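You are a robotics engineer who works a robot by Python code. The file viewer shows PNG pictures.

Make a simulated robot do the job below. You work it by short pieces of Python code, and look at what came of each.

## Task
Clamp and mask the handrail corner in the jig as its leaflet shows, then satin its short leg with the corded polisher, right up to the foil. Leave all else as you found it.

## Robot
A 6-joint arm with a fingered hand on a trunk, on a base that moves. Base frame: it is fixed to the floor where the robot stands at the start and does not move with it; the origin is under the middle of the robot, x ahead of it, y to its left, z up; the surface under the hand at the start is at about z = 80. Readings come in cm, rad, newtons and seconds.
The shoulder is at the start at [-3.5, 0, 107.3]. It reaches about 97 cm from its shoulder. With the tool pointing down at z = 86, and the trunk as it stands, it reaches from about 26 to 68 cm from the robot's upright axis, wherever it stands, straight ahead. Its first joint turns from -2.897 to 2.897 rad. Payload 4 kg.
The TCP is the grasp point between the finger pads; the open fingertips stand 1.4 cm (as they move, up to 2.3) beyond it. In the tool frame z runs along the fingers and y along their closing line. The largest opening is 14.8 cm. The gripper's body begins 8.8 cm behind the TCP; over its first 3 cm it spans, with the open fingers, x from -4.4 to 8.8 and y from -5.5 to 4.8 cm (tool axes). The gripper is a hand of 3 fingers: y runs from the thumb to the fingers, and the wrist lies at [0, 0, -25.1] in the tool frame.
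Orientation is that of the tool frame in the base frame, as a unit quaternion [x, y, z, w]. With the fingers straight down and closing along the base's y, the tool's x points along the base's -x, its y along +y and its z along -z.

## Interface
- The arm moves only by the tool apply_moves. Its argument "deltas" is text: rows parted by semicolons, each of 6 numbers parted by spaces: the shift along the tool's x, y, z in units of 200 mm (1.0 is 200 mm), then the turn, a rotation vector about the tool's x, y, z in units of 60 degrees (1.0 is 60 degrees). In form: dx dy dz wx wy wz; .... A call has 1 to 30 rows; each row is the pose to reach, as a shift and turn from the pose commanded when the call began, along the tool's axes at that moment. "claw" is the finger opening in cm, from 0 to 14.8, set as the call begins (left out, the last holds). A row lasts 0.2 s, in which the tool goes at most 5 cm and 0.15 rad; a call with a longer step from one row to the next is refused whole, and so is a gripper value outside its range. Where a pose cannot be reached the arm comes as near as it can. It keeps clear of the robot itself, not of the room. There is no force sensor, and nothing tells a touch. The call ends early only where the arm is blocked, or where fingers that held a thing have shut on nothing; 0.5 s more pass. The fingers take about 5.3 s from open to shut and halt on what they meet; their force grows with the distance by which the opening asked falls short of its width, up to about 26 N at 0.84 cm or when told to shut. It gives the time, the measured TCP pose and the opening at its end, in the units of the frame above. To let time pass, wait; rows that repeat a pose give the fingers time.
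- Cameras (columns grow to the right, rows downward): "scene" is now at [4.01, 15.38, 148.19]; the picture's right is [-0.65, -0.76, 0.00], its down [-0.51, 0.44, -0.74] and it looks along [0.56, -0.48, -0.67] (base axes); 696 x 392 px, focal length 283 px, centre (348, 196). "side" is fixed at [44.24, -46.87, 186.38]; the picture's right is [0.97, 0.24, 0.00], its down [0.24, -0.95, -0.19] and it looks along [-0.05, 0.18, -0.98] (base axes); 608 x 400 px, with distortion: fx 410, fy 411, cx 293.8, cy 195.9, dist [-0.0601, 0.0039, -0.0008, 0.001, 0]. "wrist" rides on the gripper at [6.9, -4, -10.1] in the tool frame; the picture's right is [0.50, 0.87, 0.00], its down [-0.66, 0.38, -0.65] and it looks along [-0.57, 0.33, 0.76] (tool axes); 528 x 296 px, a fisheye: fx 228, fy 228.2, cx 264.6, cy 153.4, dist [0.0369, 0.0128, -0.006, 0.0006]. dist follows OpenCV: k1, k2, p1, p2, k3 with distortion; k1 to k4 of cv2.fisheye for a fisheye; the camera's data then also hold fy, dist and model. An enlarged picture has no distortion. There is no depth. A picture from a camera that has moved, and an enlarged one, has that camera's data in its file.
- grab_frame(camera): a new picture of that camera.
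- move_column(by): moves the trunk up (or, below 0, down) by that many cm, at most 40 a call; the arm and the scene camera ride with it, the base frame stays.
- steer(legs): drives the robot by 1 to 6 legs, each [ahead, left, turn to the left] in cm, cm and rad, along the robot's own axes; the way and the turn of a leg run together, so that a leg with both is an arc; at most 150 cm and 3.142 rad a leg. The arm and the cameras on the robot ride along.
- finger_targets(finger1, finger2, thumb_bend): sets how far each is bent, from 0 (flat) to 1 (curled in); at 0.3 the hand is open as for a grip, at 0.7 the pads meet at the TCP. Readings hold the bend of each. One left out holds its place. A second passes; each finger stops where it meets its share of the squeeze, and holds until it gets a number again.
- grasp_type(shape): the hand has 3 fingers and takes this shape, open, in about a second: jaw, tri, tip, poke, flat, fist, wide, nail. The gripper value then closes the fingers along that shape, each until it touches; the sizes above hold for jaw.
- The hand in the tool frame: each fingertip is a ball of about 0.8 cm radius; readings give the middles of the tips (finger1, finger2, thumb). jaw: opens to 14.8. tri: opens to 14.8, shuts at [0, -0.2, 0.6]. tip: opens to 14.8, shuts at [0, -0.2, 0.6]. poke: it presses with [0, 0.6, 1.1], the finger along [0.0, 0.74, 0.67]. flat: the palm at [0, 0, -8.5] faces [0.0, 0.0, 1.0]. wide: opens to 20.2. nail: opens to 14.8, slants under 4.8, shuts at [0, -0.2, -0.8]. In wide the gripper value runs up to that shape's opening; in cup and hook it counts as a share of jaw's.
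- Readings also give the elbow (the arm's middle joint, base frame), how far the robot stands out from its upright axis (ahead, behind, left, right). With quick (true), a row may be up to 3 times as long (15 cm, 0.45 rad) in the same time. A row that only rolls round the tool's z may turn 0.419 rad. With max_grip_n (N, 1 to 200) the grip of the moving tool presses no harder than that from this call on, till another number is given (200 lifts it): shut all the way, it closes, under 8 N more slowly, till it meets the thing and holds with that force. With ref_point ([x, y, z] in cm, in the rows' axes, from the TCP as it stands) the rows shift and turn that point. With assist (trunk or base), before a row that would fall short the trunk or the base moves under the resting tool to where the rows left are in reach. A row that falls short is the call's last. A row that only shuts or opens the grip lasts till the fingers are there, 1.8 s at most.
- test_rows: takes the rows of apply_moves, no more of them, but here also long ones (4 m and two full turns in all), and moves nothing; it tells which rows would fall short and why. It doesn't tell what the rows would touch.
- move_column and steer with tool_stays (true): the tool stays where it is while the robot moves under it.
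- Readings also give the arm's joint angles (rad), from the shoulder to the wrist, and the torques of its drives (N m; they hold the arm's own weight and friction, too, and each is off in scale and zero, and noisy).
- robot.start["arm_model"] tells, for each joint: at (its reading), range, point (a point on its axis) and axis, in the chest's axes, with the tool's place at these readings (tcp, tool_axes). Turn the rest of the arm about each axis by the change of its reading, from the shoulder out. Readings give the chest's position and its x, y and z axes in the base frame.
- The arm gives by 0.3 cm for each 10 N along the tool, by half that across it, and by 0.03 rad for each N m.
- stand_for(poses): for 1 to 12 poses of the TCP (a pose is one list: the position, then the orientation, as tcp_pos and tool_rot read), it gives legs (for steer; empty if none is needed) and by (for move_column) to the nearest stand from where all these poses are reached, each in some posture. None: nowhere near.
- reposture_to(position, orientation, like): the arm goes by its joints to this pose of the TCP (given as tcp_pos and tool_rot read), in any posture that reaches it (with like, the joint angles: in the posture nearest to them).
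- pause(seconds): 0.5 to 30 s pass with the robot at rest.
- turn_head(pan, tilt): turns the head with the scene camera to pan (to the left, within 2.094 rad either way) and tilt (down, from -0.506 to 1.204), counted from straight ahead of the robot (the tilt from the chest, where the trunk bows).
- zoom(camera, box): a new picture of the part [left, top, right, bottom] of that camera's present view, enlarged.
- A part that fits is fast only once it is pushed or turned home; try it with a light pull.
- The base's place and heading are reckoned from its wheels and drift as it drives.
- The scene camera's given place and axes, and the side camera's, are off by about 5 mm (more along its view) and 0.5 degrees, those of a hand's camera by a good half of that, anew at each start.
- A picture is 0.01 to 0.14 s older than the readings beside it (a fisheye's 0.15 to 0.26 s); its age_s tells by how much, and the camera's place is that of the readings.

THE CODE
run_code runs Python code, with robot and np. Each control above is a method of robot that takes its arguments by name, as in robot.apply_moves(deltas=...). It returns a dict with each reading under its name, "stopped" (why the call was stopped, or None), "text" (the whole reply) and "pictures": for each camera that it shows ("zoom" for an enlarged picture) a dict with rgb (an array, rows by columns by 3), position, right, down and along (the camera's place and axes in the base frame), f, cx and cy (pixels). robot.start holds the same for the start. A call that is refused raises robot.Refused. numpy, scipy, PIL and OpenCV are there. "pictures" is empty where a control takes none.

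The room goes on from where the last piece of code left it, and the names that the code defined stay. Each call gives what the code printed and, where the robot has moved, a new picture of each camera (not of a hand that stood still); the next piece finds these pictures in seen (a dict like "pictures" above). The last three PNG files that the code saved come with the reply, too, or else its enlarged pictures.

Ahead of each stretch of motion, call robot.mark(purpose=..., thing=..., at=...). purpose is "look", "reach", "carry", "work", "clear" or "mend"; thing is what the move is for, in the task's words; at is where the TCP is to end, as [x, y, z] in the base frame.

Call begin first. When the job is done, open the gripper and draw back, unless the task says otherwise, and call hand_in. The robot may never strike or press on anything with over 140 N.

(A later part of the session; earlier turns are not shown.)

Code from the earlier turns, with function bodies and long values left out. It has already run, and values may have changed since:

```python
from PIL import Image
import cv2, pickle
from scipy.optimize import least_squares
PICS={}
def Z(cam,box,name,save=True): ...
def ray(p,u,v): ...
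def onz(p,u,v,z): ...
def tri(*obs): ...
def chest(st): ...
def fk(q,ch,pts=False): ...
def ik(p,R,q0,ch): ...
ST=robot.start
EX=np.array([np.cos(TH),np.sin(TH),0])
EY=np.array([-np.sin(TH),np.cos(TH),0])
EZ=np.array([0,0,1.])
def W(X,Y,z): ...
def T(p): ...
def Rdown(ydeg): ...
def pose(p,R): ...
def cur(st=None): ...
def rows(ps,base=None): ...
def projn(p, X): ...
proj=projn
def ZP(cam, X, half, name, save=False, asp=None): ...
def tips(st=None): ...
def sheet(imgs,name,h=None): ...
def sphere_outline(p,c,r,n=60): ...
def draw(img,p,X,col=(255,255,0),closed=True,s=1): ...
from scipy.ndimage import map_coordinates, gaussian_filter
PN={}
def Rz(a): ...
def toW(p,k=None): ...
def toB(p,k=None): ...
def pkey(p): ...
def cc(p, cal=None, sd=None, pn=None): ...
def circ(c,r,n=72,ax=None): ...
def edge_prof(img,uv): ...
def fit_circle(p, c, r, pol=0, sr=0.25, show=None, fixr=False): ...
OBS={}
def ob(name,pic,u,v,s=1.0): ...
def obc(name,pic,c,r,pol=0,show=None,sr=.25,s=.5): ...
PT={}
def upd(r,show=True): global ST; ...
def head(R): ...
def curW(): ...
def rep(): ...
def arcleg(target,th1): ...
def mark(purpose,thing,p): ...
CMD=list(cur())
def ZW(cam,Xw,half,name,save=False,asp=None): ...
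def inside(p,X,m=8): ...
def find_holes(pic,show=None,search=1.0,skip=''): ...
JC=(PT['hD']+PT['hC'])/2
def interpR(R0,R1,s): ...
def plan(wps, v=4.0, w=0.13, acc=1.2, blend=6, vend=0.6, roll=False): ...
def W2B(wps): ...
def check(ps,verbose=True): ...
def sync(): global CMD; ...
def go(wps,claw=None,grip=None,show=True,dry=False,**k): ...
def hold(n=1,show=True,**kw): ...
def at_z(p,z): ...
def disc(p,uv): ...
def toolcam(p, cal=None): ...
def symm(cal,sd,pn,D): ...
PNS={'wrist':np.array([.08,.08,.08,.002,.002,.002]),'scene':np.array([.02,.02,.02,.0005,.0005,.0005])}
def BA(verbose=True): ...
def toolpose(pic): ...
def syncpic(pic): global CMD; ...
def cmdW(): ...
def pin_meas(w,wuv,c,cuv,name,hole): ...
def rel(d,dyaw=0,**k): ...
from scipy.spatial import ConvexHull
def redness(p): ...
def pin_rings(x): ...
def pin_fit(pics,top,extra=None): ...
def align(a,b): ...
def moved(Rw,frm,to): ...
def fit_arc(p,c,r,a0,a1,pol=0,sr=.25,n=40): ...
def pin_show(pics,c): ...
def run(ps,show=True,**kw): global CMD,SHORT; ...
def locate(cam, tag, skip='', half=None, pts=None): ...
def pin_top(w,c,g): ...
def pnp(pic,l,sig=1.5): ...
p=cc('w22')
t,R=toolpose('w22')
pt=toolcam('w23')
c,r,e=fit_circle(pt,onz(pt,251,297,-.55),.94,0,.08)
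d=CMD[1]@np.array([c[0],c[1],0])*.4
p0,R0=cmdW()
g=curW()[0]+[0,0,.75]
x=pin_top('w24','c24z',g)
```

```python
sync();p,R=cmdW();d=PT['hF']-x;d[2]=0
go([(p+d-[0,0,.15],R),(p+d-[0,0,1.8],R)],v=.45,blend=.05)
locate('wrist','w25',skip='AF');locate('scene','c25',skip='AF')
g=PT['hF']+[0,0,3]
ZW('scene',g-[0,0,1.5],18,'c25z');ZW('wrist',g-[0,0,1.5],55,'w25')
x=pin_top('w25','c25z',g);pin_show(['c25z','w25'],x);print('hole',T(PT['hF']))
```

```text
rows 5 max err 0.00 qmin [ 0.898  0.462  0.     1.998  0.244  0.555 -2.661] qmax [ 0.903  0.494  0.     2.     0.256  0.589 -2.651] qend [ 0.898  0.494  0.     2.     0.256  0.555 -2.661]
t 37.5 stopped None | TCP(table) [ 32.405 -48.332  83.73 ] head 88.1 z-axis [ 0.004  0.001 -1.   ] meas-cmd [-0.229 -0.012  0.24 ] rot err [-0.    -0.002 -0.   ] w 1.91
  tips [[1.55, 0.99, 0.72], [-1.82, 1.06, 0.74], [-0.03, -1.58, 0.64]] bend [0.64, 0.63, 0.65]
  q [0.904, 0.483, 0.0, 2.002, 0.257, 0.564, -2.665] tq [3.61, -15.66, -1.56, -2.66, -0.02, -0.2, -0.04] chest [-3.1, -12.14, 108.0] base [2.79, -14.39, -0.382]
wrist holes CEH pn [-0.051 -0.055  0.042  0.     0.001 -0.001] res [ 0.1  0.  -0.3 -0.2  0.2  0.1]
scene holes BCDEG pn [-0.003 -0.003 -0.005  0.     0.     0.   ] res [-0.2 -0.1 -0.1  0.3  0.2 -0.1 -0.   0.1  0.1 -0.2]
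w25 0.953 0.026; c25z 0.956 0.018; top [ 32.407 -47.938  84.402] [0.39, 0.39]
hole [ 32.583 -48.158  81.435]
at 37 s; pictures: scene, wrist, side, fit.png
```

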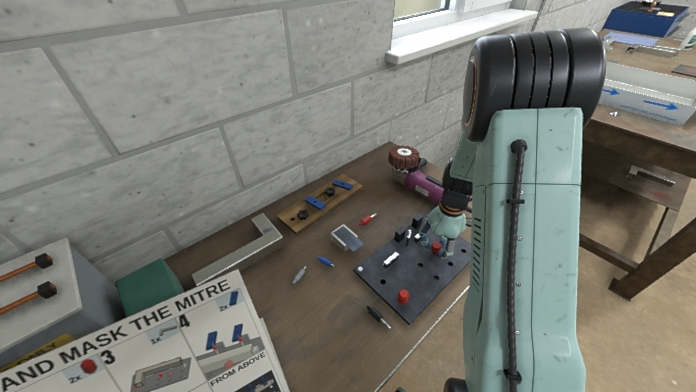

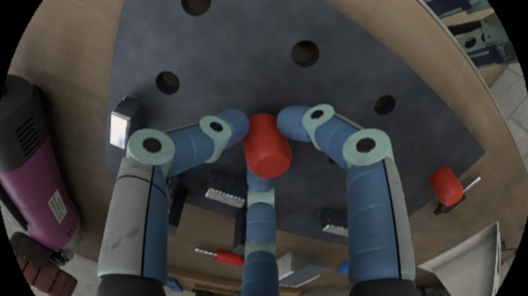

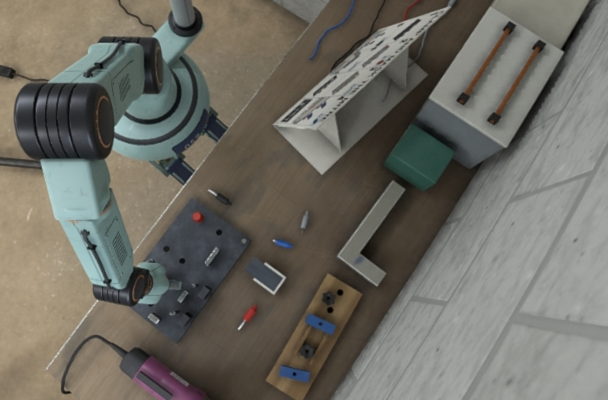

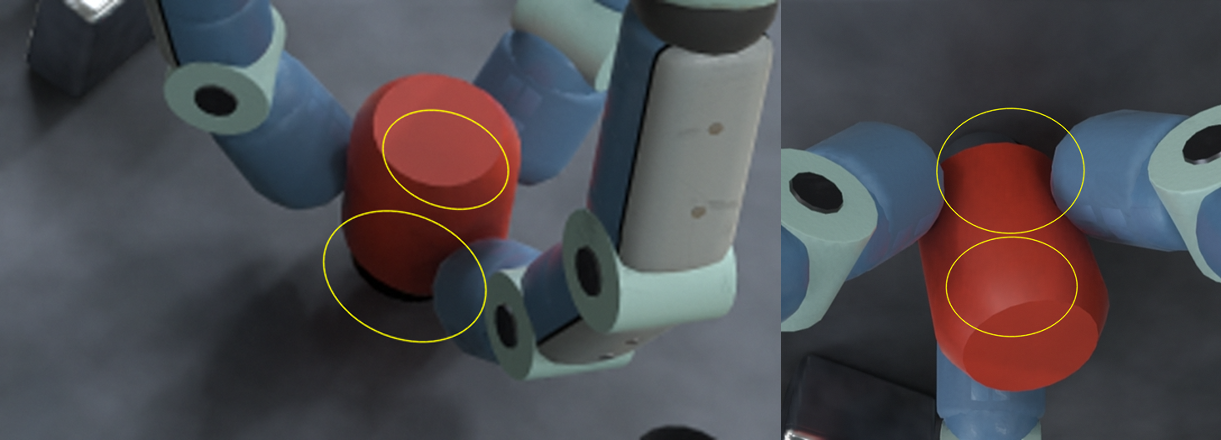

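```python
x,e=tri((cc('w25'),299,414),(cc('c25z'),389,119));print(T(x),e)
def pin_fit(pics,top,tilt=(0,0),wtop=30):
    E={};cams={n:cc(n) for n in pics}
    for n in pics:
        p=cams[n];m=(gaussian_filter(redness(p),1)>.17).astype(np.uint8);u,v=proj(p,top)[0];_,l=cv2.connectedComponents(m);m=(l==l[int(v),int(u)]).astype(np.uint8)
        c=max(cv2.findContours(m,cv2.RETR_EXTERNAL,cv2.CHAIN_APPROX_NONE)[0],key=len);h=cv2.convexHull(c);c=c[:,0]
        a=p['rgb'].astype(int);blue=cv2.dilate(((a[...,2]-a[...,0])>22).astype(np.uint8),np.ones((9,9),np.uint8))
        E[n]=np.array([q for q in c[::3] if cv2.pointPolygonTest(h,(float(q[0]),float(q[1])),True)<1.5 and not blue[q[1],q[0]]])+.5
    def f(x):
        rings,ax=pin_rings(x);r=[]
        for n in pics:
            eq=ConvexHull(proj(cams[n],np.vstack(rings))).equations;r.append((E[n]@eq[:,:2].T+eq[:,2]).max(1)+.5)
        return np.concatenate(r+[(x[:3]-top)*wtop])
    s=least_squares(f,np.r_[top,tilt],loss='soft_l1');rings,ax=pin_rings(s.x);ims=[]
    for n in pics:
        im=cams[n]['rgb'].copy();ims.append(im)
        for r in rings: draw(im,cams[n],r)
        draw(im,cams[n],s.x[:3]+ax*4.1+(rings[0]-s.x[:3])*.72/.94,(0,255,255));draw(im,cams[n],circ(PT['hF'],.8),(0,255,0))
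    sheet(ims,'fit',528);print('top',T(s.x[:3]),'axis',T(ax),'spigot end',T(s.x[:3]+ax*4.1),'rms',np.sqrt(np.mean(s.fun**2)));return s.x[:3],ax
top,ax=pin_fit(['w25','c25z'],x)
print(T(toolpose('w24')[0]),T(toolpose('w25')[0]))
```

```text
[ 32.536 -47.578  85.247] [0.01, 0.01]
top [ 32.544 -47.564  85.35 ] axis [-0.024 -0.228 -0.973] spigot end [ 32.446 -48.499  81.359] rms 1.619913106430647
[ 32.891 -48.264  85.399] [ 32.464 -48.289  83.797]
at 37 s; pictures: fit.png
```

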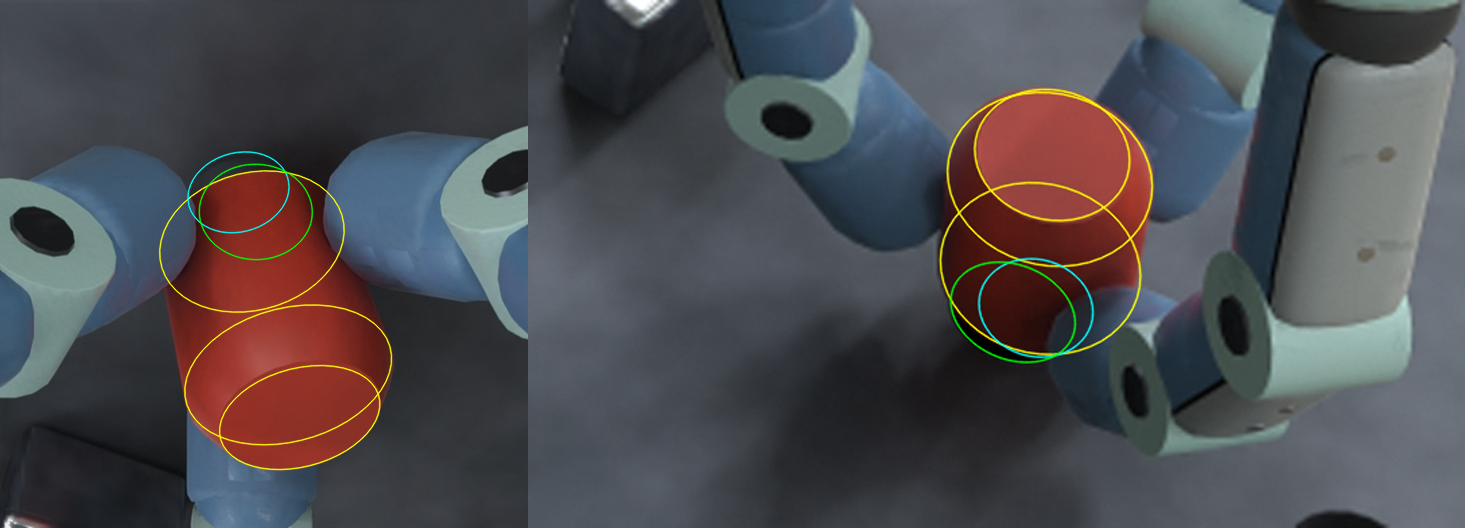

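```python
mark('mend','second red locating pin, tilted on the rim',at_z(PT['hF'],84.2))
p,R=cmdW();pm=toolpose('w25')[0];Rw=align(ax,-EZ)
CMD=list(W2B([(np.r_[pm[:2],pm[2]-.22],R)])[0]);p,R=cmdW()
tgt=at_z(PT['hF'],85.85)+Rw@(pm-top)
go([(p+[0,0,.8],R),(tgt,Rw@R)],v=1.5,w=.08,blend=.3)
locate('wrist','w26',skip='AF');locate('scene','c26',skip='AF')
g=at_z(PT['hF'],85.85)
ZW('scene',g-[0,0,1.5],18,'c26z');ZW('wrist',g-[0,0,1.5],55,'w26')
top,ax=pin_fit(['w26','c26z'],g,wtop=1);print('hole',T(PT['hF']))
```

```text
rows 5 max err 0.00 qmin [ 0.903  0.479  0.     1.838  0.253  0.568 -2.828] qmax [ 0.983  0.581  0.     2.003  0.385  0.851 -2.661] qend [ 0.983  0.581  0.     1.838  0.385  0.851 -2.828]
t 38.9 stopped None | TCP(table) [ 32.482 -48.559  84.34 ] head 88.2 z-axis [ 0.028  0.228 -0.973] meas-cmd [-0.06  -0.049  0.169] rot err [-0.    -0.002  0.   ] w 2.16
  tips [[1.65, 1.0, 0.63], [-1.73, 0.98, 0.57], [-0.03, -1.64, 0.47]] bend [0.64, 0.63, 0.64]
  q [0.984, 0.576, 0.0, 1.836, 0.382, 0.859, -2.826] tq [4.05, -18.97, -1.48, -4.2, 0.32, 0.44, -0.04] chest [-3.12, -12.18, 108.0] base [2.79, -14.39, -0.382]
wrist holes BCDEH pn [ 0.029 -0.091  0.054 -0.001  0.002 -0.009] res [ 0.6  4.8 -1.4 -0.7 32.4 -6.1  7.4  0.3 -0.1  0.2]
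scene holes BCDEG pn [-0.002 -0.003 -0.003  0.     0.     0.   ] res [-0.1 -0.1 -0.2  0.2  0.3 -0.   0.   0.   0.1 -0.1]
top [ 32.63  -48.417  85.86 ] axis [ 0.001  0.063 -0.998] spigot end [ 32.636 -48.16   81.768] rms 1.7936902732537572
hole [ 32.583 -48.158  81.435]
at 39 s; pictures: scene, wrist, side, fit.png
```

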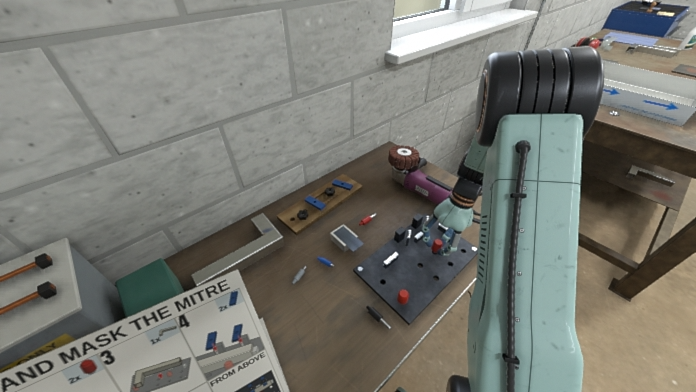

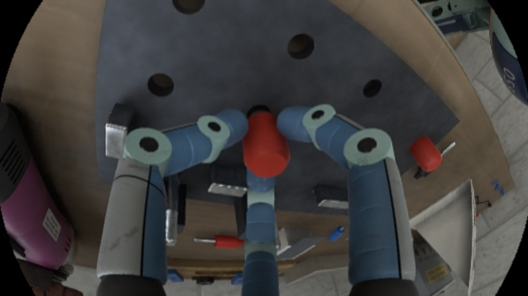

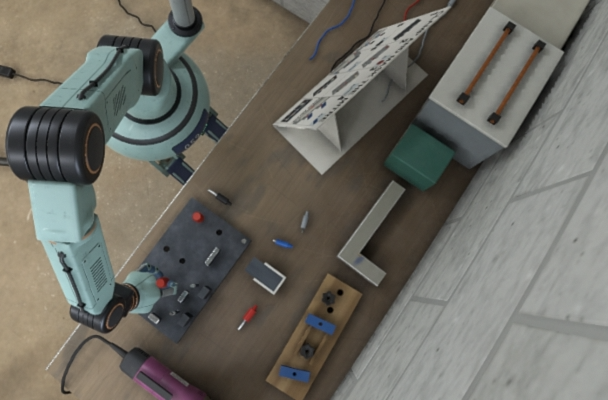

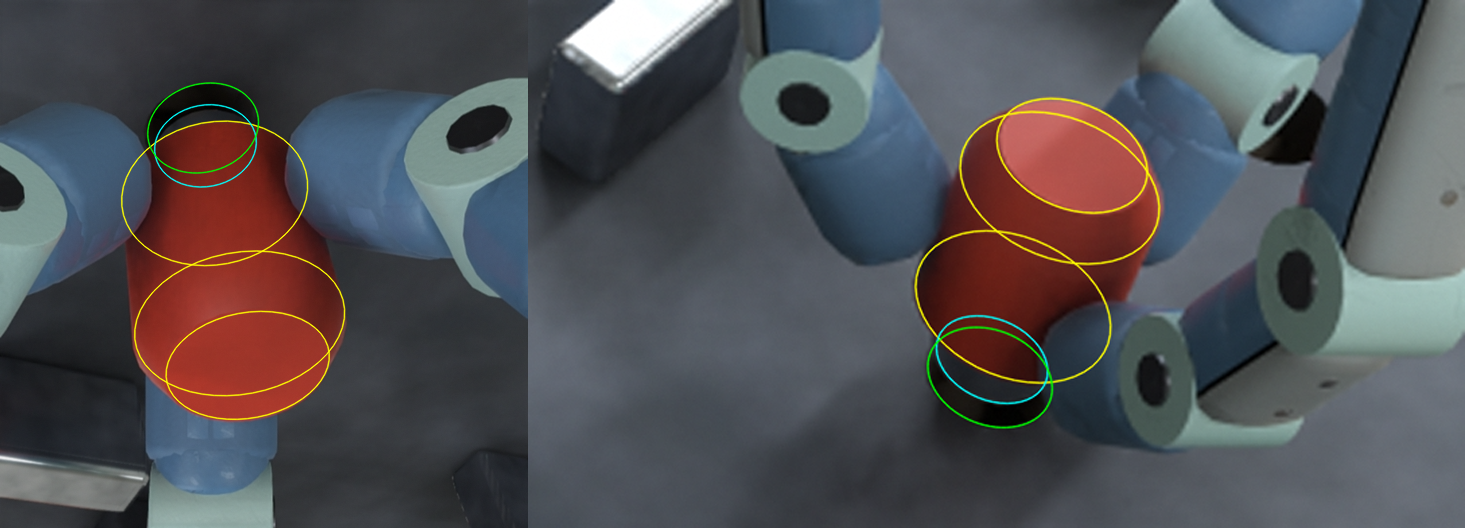

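```python
sync();rel((-.02,0,-.6),v=.3)
locate('wrist','w27',skip='AFDB');locate('scene','c27',skip='AF')
g=top-[0,0,.6]
ZW('scene',g-[0,0,1.5],18,'c27z');ZW('wrist',g-[0,0,1.5],55,'w27')
top,ax=pin_fit(['w27','c27z'],g,wtop=1);print('hole',T(PT['hF']))
```

```text
rows 3 max err 0.00 qmin [ 0.984  0.581  0.     1.841  0.388  0.84  -2.835] qmax [ 0.985  0.589  0.     1.841  0.391  0.848 -2.832] qend [ 0.984  0.589  0.     1.841  0.391  0.84  -2.835]
t 39.6 stopped None | TCP(table) [ 32.583 -48.627  83.76 ] head 88.2 z-axis [ 0.028  0.228 -0.973] meas-cmd [ 0.122 -0.068  0.02 ] rot err [-0. -0. -0.] w 2.17
  tips [[1.65, 1.0, 0.63], [-1.73, 0.98, 0.57], [-0.03, -1.64, 0.47]] bend [0.64, 0.63, 0.64]
  q [0.981, 0.585, 0.0, 1.838, 0.387, 0.846, -2.829] tq [3.6, -19.29, -1.62, -3.55, 0.26, 0.39, 0.02] chest [-3.12, -12.17, 108.0] base [2.79, -14.39, -0.382]
wrist holes CEH pn [-0.01   0.11   0.029 -0.001 -0.    -0.001] res [-0.1 -0.   0.  -0.1 -0.   0.2]
scene holes BCDEGH pn [ 0.    -0.001 -0.004  0.     0.     0.   ] res [ -0.1  -0.2  -0.2   0.3   0.4   0.1  -0.    0.2   0.1  -0.  -18.9 -10.5]
top [ 32.661 -48.291  85.501] axis [ 0.001  0.055 -0.998] spigot end [ 32.666 -48.065  81.407] rms 2.3702783091892097
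hole [ 32.583 -48.158  81.435]
at 40 s; pictures: scene, wrist, side, fit.png
```

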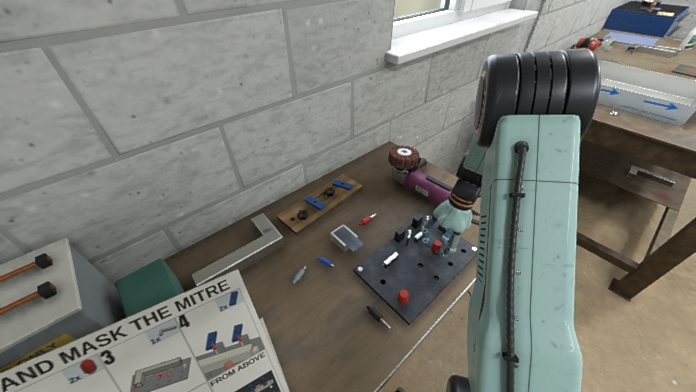

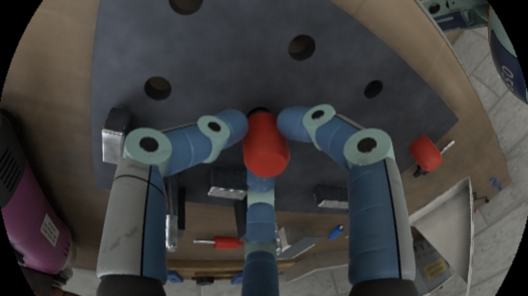

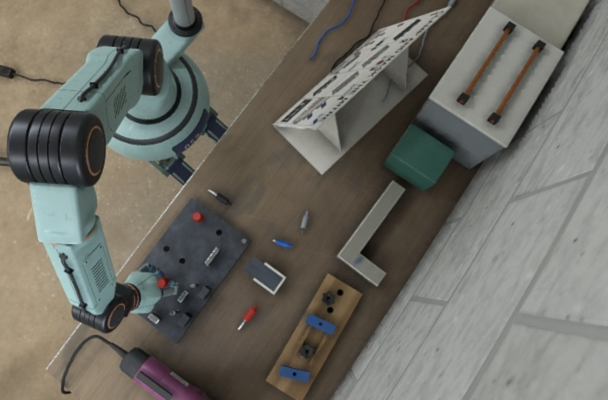

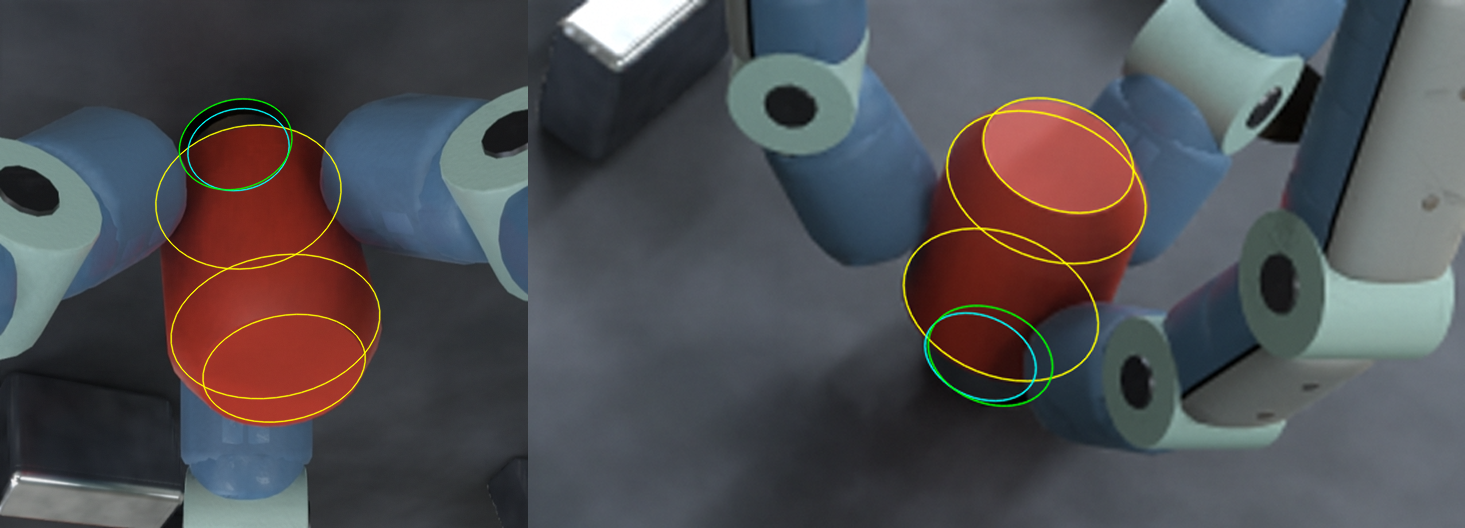

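```python
p,R=cmdW();go([(p+W(-.05,-.03,-.1),R),(p+W(-.05,-.0,-.7),R)],v=.3,blend=.02)
locate('wrist','w28',skip='AFDB');locate('scene','c28',skip='AFH')
g=top-[0,0,.7]
ZW('scene',g-[0,0,1.5],18,'c28z');ZW('wrist',g-[0,0,1.5],55,'w28')
top,ax=pin_fit(['w28','c28z'],g,wtop=1);print('hole',T(PT['hF']))
```

```text
rows 3 max err 0.00 qmin [ 0.983  0.593  0.     1.841  0.392  0.827 -2.842] qmax [ 0.984  0.602  0.     1.842  0.396  0.836 -2.838] qend [ 0.983  0.602  0.     1.842  0.396  0.827 -2.842]
t 40.4 stopped None | TCP(table) [ 32.548 -48.759  83.08 ] head 88.2 z-axis [ 0.028  0.228 -0.973] meas-cmd [ 0.137 -0.199  0.04 ] rot err [-0. -0.  0.] w 2.25
  tips [[1.65, 1.0, 0.63], [-1.73, 0.98, 0.57], [-0.03, -1.64, 0.47]] bend [0.64, 0.63, 0.64]
  q [0.981, 0.6, 0.0, 1.838, 0.393, 0.831, -2.836] tq [3.5, -18.81, -1.45, -2.84, 0.12, 0.51, 0.01] chest [-3.12, -12.16, 108.0] base [2.79, -14.39, -0.382]
wrist holes CEH pn [ 0.088 -0.008 -0.078  0.     0.     0.   ] res [-0.1  0.1  0.2 -0.2 -0.1  0.1]
scene holes BCDEG pn [-0.001 -0.003 -0.002  0.     0.     0.   ] res [-0.1 -0.1 -0.2  0.1  0.3 -0.  -0.1  0.1  0.1 -0.1]
top [ 32.577 -48.231  84.74 ] axis [ 0.003  0.022 -1.   ] spigot end [ 32.591 -48.14   80.641] rms 2.4195493245441093
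hole [ 32.583 -48.158  81.435]
at 40 s; pictures: scene, wrist, side, fit.png
```

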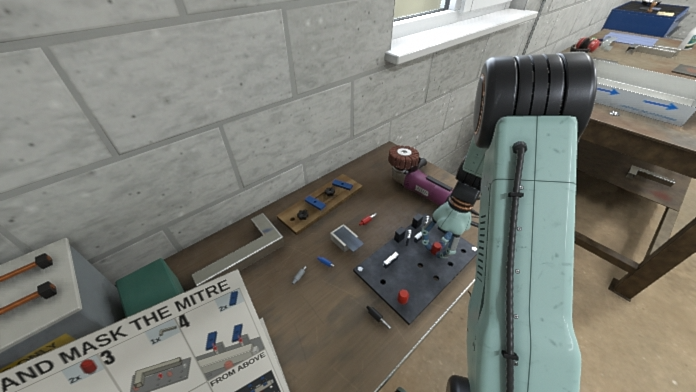

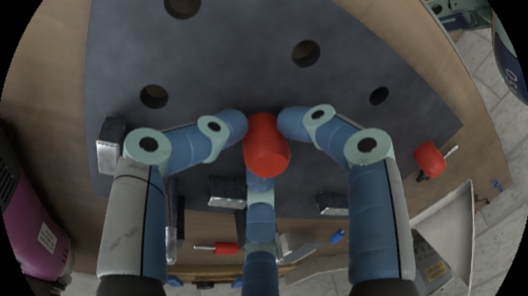

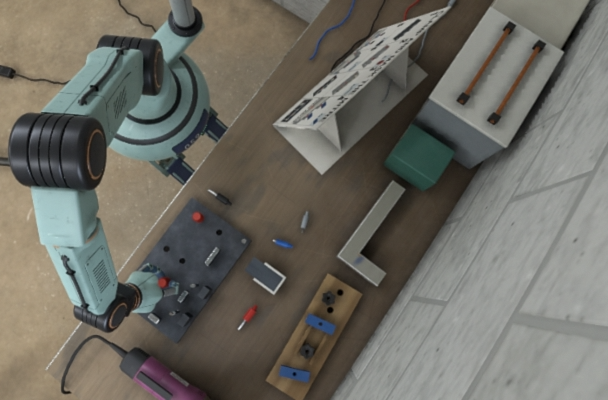

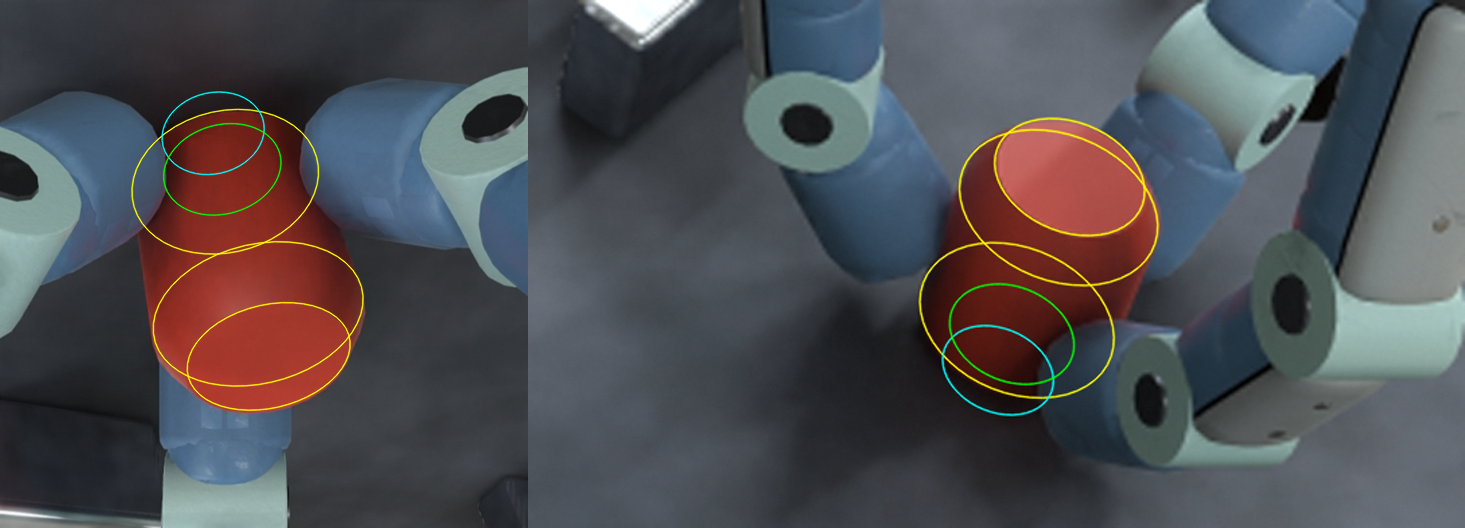

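```python
ZW('side',W(69,-6,84),75,'s30',True,asp=.85)
ZW('scene',W(68,-7,83),55,'c30',True,asp=.75)
def crop(pic,box,s,name,grid=20):
    im=(PICS[pic] if isinstance(pic,str) else pic)['rgb'][box[1]:box[3],box[0]:box[2]];im=cv2.resize(im,None,fx=s,fy=s,interpolation=cv2.INTER_CUBIC)
    Image.fromarray(im).save(name+'.png');return im
a=crop('s1',(180,125,390,345),3,'fit');b=crop('w10',(0,240,400,520),2.357,'fit');sheet([a,b],'fit',660)
```

```text
at 40 s; pictures: s30.png, c30.png, fit.png
```

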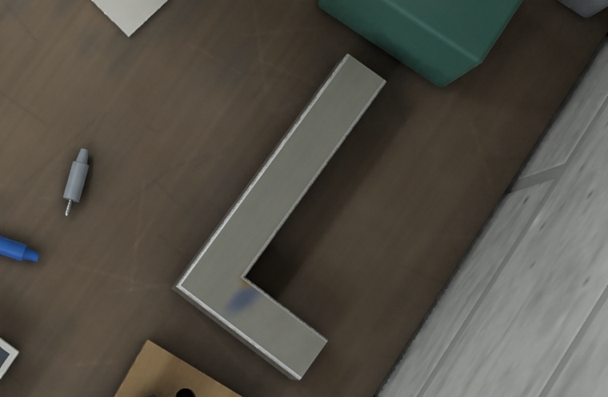

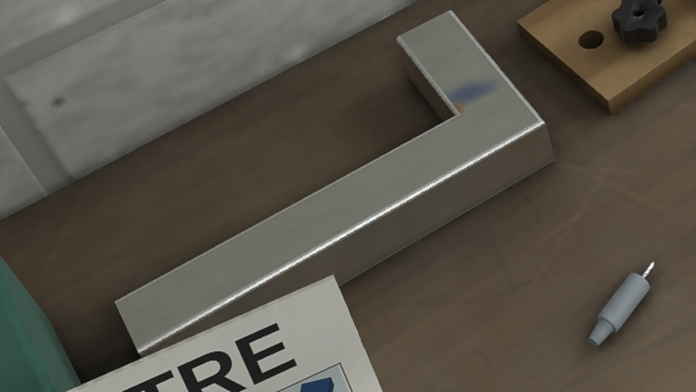

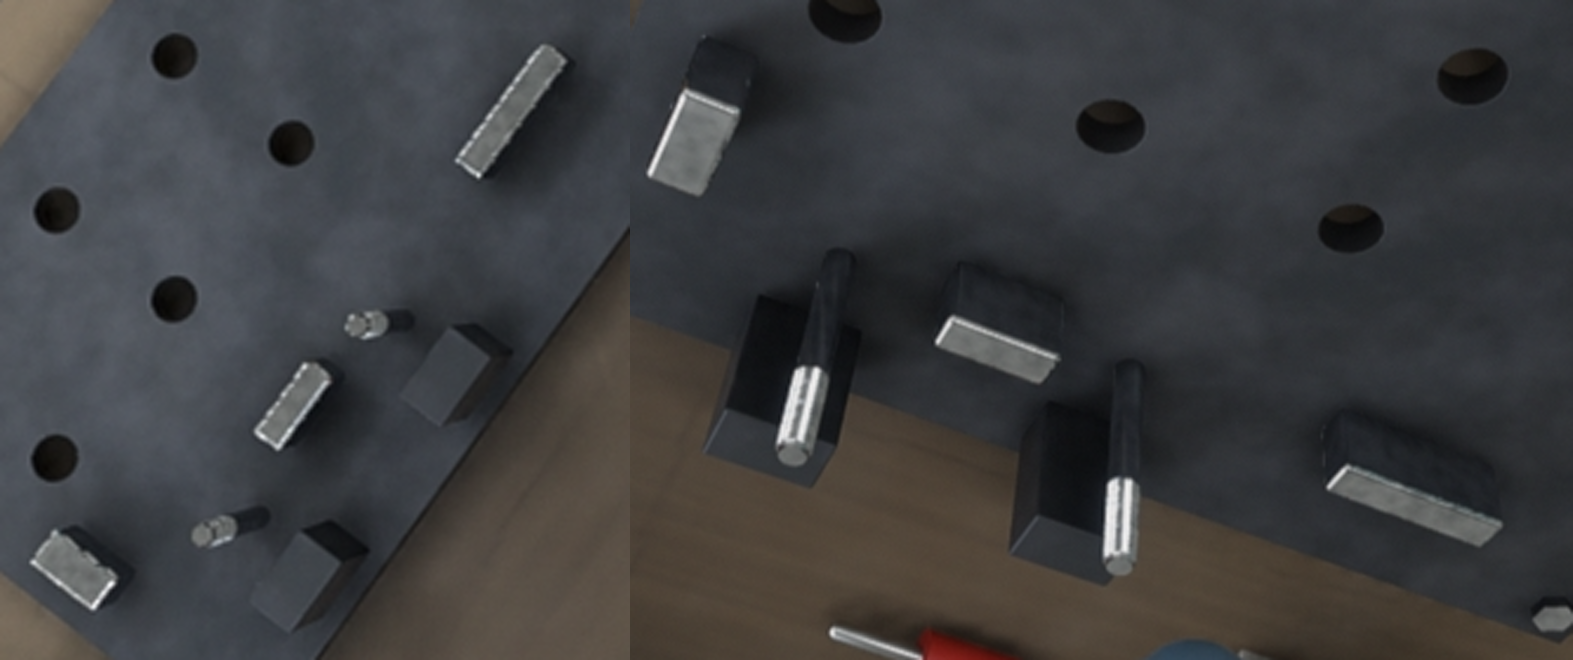

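```python
A_=lambda u,v:(cc('s1'),180+u/3,125+v/3);B_=lambda u,v:(cc('w10'),(u-630)/2.357,240+v/2.357)
JG={}
for n,a,b in [('f1 nearL',(544,42),(1503,523)),('f1 nearR',(454,159),(1345,462)),('f1 farL',(570,60),(1481,547)),('f1 farR',(479,179),(1324,488)),
 ('f2 nearL',(309,360),(1061,354)),('f2 nearR',(253,432),(953,314)),('f2 farL',(334,378),(1041,384)),('f2 farR',(278,451),(934,344)),
 ('stop nearL',(56,529),(740,108)),('stop farL',(120,577),(703,195)),('stop nearR',(30,562),(683,88)),('stop farR',(94,610),(646,176)),
 ('heel1 nearR',(402,393),(1035,516)),('heel1 farR',(443,425),(1009,552)),('heel2 nearR',(249,600),(727,410)),('heel2 farR',(290,632),(705,452)),('heel2 farL',(343,563),(812,487)),
 ('stud1',(356,325),(1118,564)),('stud2',(203,535),(793,454))]:
    x,e=tri(A_(*a),B_(*b));JG[n]=x;print(n,T(x),e)
for n,a,b in [('stud1 base',(403,321),(1129,371)),('stud2 base',(258,518),(840,261))]: print(n,T(onz(*A_(*a),81.43)),T(onz(*B_(*b),81.43)))
print('stud',T(PT['stud1']),T(PT['stud2']),[(k,T(PT['h'+k])) for k in 'ABDH'])
RL={}
for n,a,b in [('outer',(175,287),(545,123)),('inner',(246,277),(458,115)),('Sin',(327,341),(396,39)),('Sout',(299,380),(451,10)),('Lin',(386,81),(115,302)),('Lout',(347,53),(139,355))]:
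    x,e=tri((cc('s30'),*a),(cc('c30'),*b));RL[n]=x;print(n,T(x),e)
print('long',np.linalg.norm(RL['Lout']-RL['outer']),'short',np.linalg.norm(RL['Sout']-RL['outer']),'w',np.linalg.norm(RL['Sout']-RL['Sin']),np.linalg.norm(RL['Lout']-RL['Lin']))
print('bottom',[T(onz(cc('c30'),553,160,z)) for z in (80,80.2,80.4)])
print('leaflet corner',tri((cc('c30'),333,276),(cc('s6'),501,265)), T(onz(cc('s30'),130,36,80.2)),'box',T(onz(cc('s30'),444,86,87)),T(onz(cc('s30'),320,6,81)))
```

```text
f1 nearL [ 37.989 -33.638  83.452] [0.0, 0.0]
f1 nearR [ 37.926 -38.594  83.464] [0.03, 0.03]
f1 farL [ 39.089 -33.599  83.472] [0.01, 0.01]
f1 farR [ 39.024 -38.598  83.514] [0.01, 0.01]
f2 nearL [ 38.015 -46.695  83.382] [0.01, 0.01]
f2 nearR [ 37.958 -49.586  83.49 ] [0.04, 0.04]
f2 farL [ 39.097 -46.68   83.47 ] [0.02, 0.02]
f2 farR [ 39.043 -49.586  83.541] [0.03, 0.03]
stop nearL [ 34.57  -55.948  83.413] [0.03, 0.03]
stop farL [ 37.287 -55.883  83.441] [0.01, 0.01]
stop nearR [ 34.558 -57.212  83.534] [0.0, 0.0]
stop farR [ 37.27  -57.168  83.55 ] [0.01, 0.01]
heel1 nearR [ 41.591 -45.458  85.328] [0.06, 0.06]
heel1 farR [ 43.294 -45.446  85.263] [0.01, 0.01]
heel2 nearR [ 41.561 -53.461  85.388] [0.0, 0.0]
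heel2 farR [ 43.263 -53.456  85.361] [0.01, 0.01]
heel2 farL [ 43.315 -50.76   85.296] [0.02, 0.02]
stud1 [ 39.448 -44.171  87.797] [0.03, 0.03]
stud2 [ 39.508 -52.142  87.778] [0.0, 0.0]
stud1 base [ 39.464 -44.158  81.43 ] [ 39.545 -44.111  81.43 ]
stud2 base [ 39.484 -52.187  81.43 ] [ 39.55  -52.119  81.43 ]
stud [ 39.523 -44.14   87.715] [ 39.518 -52.205  87.721] [('A', array([ 29.323, -30.336,  81.438])), ('B', array([ 35.82 , -30.315,  81.435])), ('D', array([ 32.565, -41.645,  81.435])), ('H', array([ 32.605, -54.672,  81.435]))]
outer [ 63.839 -17.942  83.834] [0.05, 0.05]
inner [ 67.971 -14.119  83.856] [0.13, 0.13]
Sin [ 76.162 -14.409  83.806] [0.06, 0.06]
Sout [ 75.975 -18.291  83.982] [0.04, 0.04]
Lin [68.511  6.152 83.928] [0.04, 0.04]
Lout [64.583  6.328 83.814] [0.03, 0.03]
long 24.28204852562588 short 12.142028191599582 w 3.8904957664144804 3.9327174396061246
bottom [array([ 64.05 , -17.906,  80.   ]), array([ 63.898, -17.847,  80.2  ]), array([ 63.747, -17.787,  80.4  ])]
leaflet corner (array([ 35.013, -17.874, 111.846]), [3.24, 3.24]) [48.658 -2.076 80.2  ] box [72.238  7.532 87.   ] [60.602  9.452 81.   ]
at 40 s; pictures: none, as the robot has not moved
```

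```python
mark('carry','second red locating pin, seated',at_z(PT['hF'],82.8))
rel((0,.03,-.3),v=.4,show=False)
mark('clear','second red locating pin',at_z(PT['hF'],91))
hold(1,claw=4.0)
sync();p,R=cmdW()
uL=RL['Lout']+RL['Lin']-RL['outer']-RL['inner'];uL=(RL['Lout']-RL['outer'])+(RL['Lin']-RL['inner']);uL[2]=0;uL/=np.linalg.norm(uL);uS=np.cross(uL,EZ)
hR=np.degrees(np.arctan2(uS@EY,uS@EX));GR=(RL['outer']+RL['inner'])/2+uL*(9.7-1.95)+uS*.92;print(hR,T(GR))
mark('reach','handrail corner',at_z(GR,82.9))
go([(at_z(p,87),R),(at_z(p,93)+W(1,1,0),Rdown(82)),(at_z(GR,92.5)+W(0,-1,0),Rdown(hR)),(at_z(GR,88),Rdown(hR))],blend=[2,4,3],claw=7.2)
ZW('wrist',at_z(GR,84),110,'w30',True)
ZW('side',JC,75,'s31',True)
```

```text
t 42.1 stopped None | TCP(table) [ 32.403 -48.439  83.09 ] head 88.2 z-axis [ 0.027  0.222 -0.975] meas-cmd [-0.009  0.09   0.35 ] rot err [ 0.006  0.001 -0.   ] w 4.33
  tips [[2.42, 1.46, 0.57], [-2.52, 1.53, 0.59], [-0.06, -2.34, 0.27]] bend [0.59, 0.59, 0.58]
  q [0.979, 0.599, 0.0, 1.843, 0.393, 0.824, -2.836] tq [4.62, -13.19, -1.34, -3.52, -0.21, -1.32, -0.02] chest [-3.17, -11.93, 107.76] base [2.79, -14.39, -0.382]
-1.651893368289424 [67.048 -8.31  83.845]
rows 22 max err 0.00 qmin [-0.083  0.271  0.     1.218 -0.015  0.776 -2.829] qmax [0.987 0.72  0.    1.971 0.386 1.084 0.106] qend [-0.083  0.72   0.     1.233 -0.015  1.02   0.106]
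t 46.9 stopped None | TCP(table) [67.232 -8.345 87.82 ] head -1.8 z-axis [-0.007  0.007 -1.   ] meas-cmd [ 0.184 -0.034 -0.18 ] rot err [0.007 0.007 0.002] w 7.21
  tips [[3.77, 2.25, 0.64], [-3.83, 2.27, 0.58], [0.0, -4.47, 0.61]] bend [0.5, 0.51, 0.51]
  q [-0.082, 0.728, 0.0, 1.223, -0.007, 1.025, 0.101] tq [1.22, -24.23, -1.71, -5.83, 0.19, 0.06, -0.04] chest [-3.21, -12.1, 107.79] base [2.79, -14.39, -0.382]
at 47 s; pictures: scene, wrist, side, w30.png, s31.png
```

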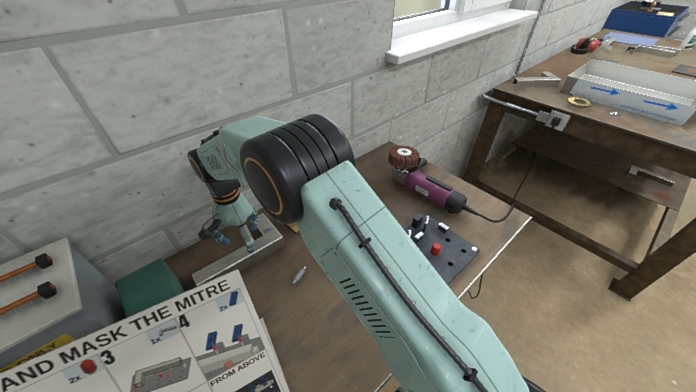

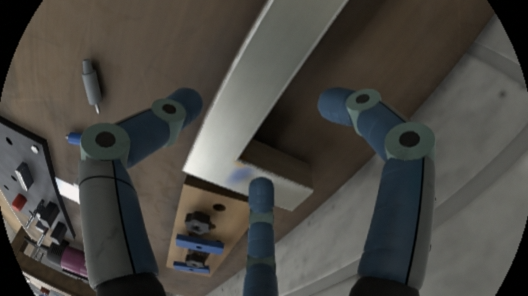

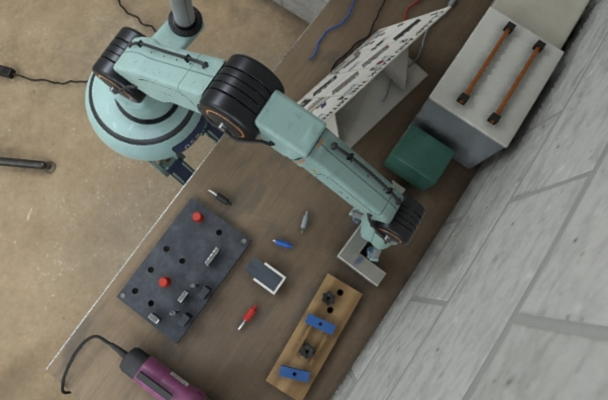

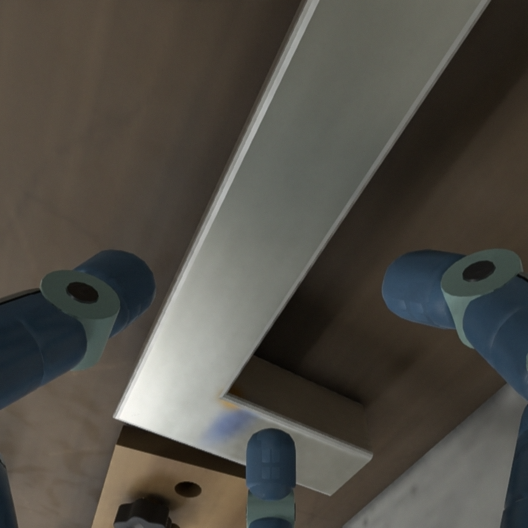

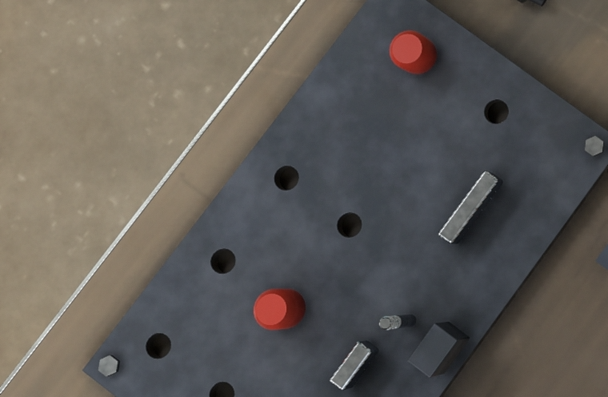

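```python
p=cc('s31')
for k in 'AF':
    c,r,e=fit_circle(p,PT['h'+k]+[0,0,3],.95,0,.12);print(k,T(c-PT['h'+k]),r,e);JG['pin'+k]=c
p=cc('w30');t,R=toolpose('w30')
for n,uv in dict(outer=(113,417),inner=(226,394),Sin=(373,456),Sout=(332,496),eo=(308,0),ei=(490,0)).items():
    x=onz(p,*uv,83.8);print(n,T(x),R.T@(x-t),T(RL[n]) if n in RL else '')
print(T(t))
```

```text
A [-0.004 -0.033  3.   ] 0.9718916621845264 0.024396029162582895
F [-0.078 -0.06   3.   ] 1.0219356360764915 0.03039771773727338
outer [ 63.878 -17.325  83.8  ] [-9.061 -3.217  3.994] [ 63.839 -17.942  83.834]
inner [ 67.885 -13.585  83.8  ] [-5.197  0.67   4.005] [ 67.971 -14.119  83.856]
Sin [ 76.054 -13.942  83.8  ] [-5.298  8.847  3.968] [ 76.162 -14.409  83.806]
Sout [ 76.073 -17.747  83.8  ] [-9.1    8.985  3.941] [ 75.975 -18.291  83.982]
eo [64.422 -0.743 83.8  ] [ 7.53  -3.193  4.111] 
ei [68.364  1.361 83.8  ] [9.757 0.68  4.11 ] 
[67.395 -8.399 87.844]
at 47 s; pictures: none, as the robot has not moved
```

```python
syncpic('w30');p,R=cmdW();g=p+R@[.4,-.33,0]
go([(at_z(g,85.5),Rdown(hR)),(at_z(g,82.85),Rdown(hR))],v=1.6,blend=1)
hold(1,claw=0)
ZW('wrist',at_z(GR,83),110,'w31',True)
```

```text
rows 5 max err 0.00 qmin [-0.091  0.739  0.     1.218 -0.019  0.932  0.105] qmax [-0.084  0.796  0.     1.245 -0.01   1.019  0.116] qend [-0.09   0.796  0.     1.245 -0.019  0.932  0.116]
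t 48.4 stopped None | TCP(table) [66.776 -7.856 82.76 ] head -1.6 z-axis [ 0.006  0.001 -1.   ] meas-cmd [-0.302  0.131 -0.09 ] rot err [-0.006  0.001 -0.001] w 7.21
  tips [[3.77, 2.25, 0.64], [-3.83, 2.27, 0.58], [0.0, -4.47, 0.61]] bend [0.5, 0.51, 0.51]
  q [-0.093, 0.785, 0.0, 1.271, -0.019, 0.915, 0.119] tq [1.37, -23.33, -1.77, -5.79, 0.21, 0.21, -0.08] chest [-3.23, -12.1, 107.79] base [2.79, -14.39, -0.382]
t 50.3 stopped None | TCP(table) [66.826 -7.848 82.77 ] head -1.7 z-axis [ 0.006  0.001 -1.   ] meas-cmd [-0.252  0.14  -0.08 ] rot err [-0.006  0.001  0.001] w 5.31
  tips [[2.65, 1.89, 0.69], [-3.17, 1.88, 0.56], [-0.07, -3.48, 0.67]] bend [0.57, 0.54, 0.55]
  q [-0.093, 0.785, 0.0, 1.271, -0.017, 0.913, 0.119] tq [1.49, -23.08, -1.31, -4.7, -0.05, 0.5, -0.08] chest [-3.21, -12.1, 107.79] base [2.79, -14.39, -0.382]
at 50 s; pictures: scene, wrist, side, w31.png
```

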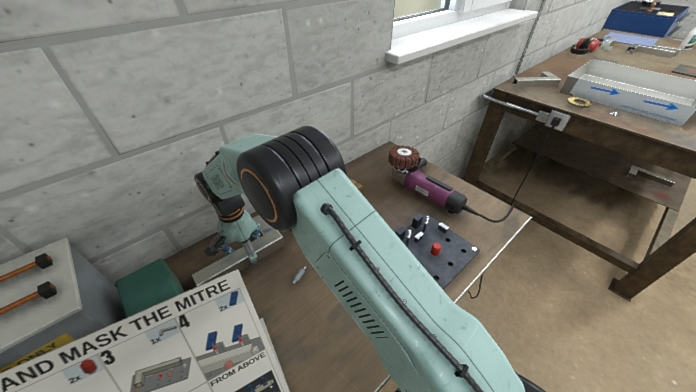

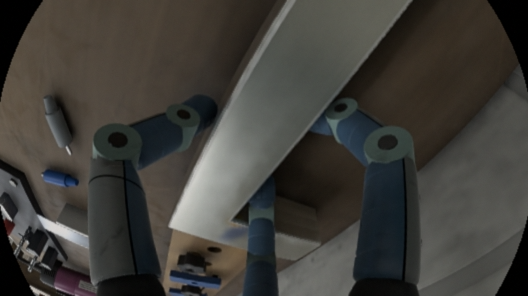

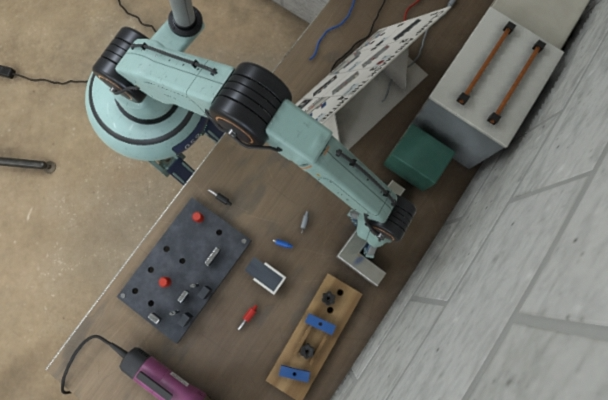

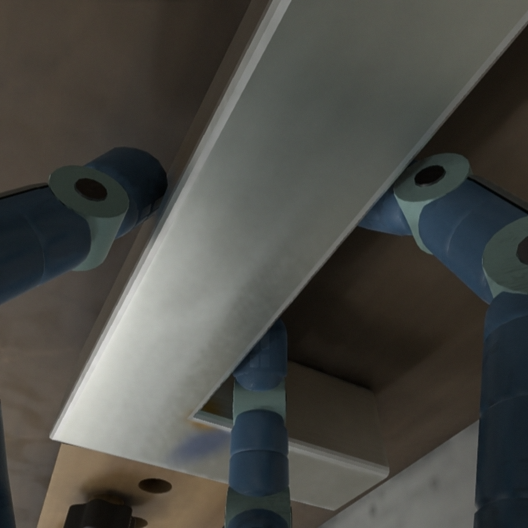

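```python
mark('carry','handrail corner to the jig',W(35.1,-41.4,84.3))
p,R=cmdW();go([(at_z(p,86),R)],v=1.0,acc=.3,vend=.3,claw=0)
ZW('wrist',at_z(GR,86),110,'w32',True);ZW('scene',at_z(GR,86),55,'c32',True,asp=.75)
```

```text
rows 7 max err 0.00 qmin [-0.091  0.749  0.     1.239 -0.019  0.936  0.116] qmax [-0.09   0.791  0.     1.245 -0.018  0.985  0.116] qend [-0.091  0.749  0.     1.239 -0.018  0.985  0.116]
!! ['stopped in row 7: the held thing left the tool; the commanded pose is now the measured one']
!! SHORT stopped in row 7: the held thing left the tool; the commanded pose is now the measured one
t 52.2 stopped stopped in row 7: the held thing left the tool; the commanded pose is now the measured one | TCP(table) [66.734 -7.915 86.03 ] head -1.6 z-axis [ 0.006  0.001 -1.   ] meas-cmd [-0.344  0.072  0.03 ] rot err [-0.006  0.001 -0.001] w 3.9
  tips [[2.03, 1.15, 0.6], [-2.71, 1.42, 0.61], [0.03, -2.89, 0.62]] bend [0.62, 0.58, 0.59]
  q [-0.093, 0.735, 0.0, 1.265, -0.017, 0.969, 0.117] tq [0.97, -22.9, -1.65, -5.72, 0.18, 0.22, -0.01] chest [-3.22, -12.1, 107.79] base [2.79, -14.39, -0.382]
at 53 s; pictures: scene, wrist, side, w32.png, c32.png
```

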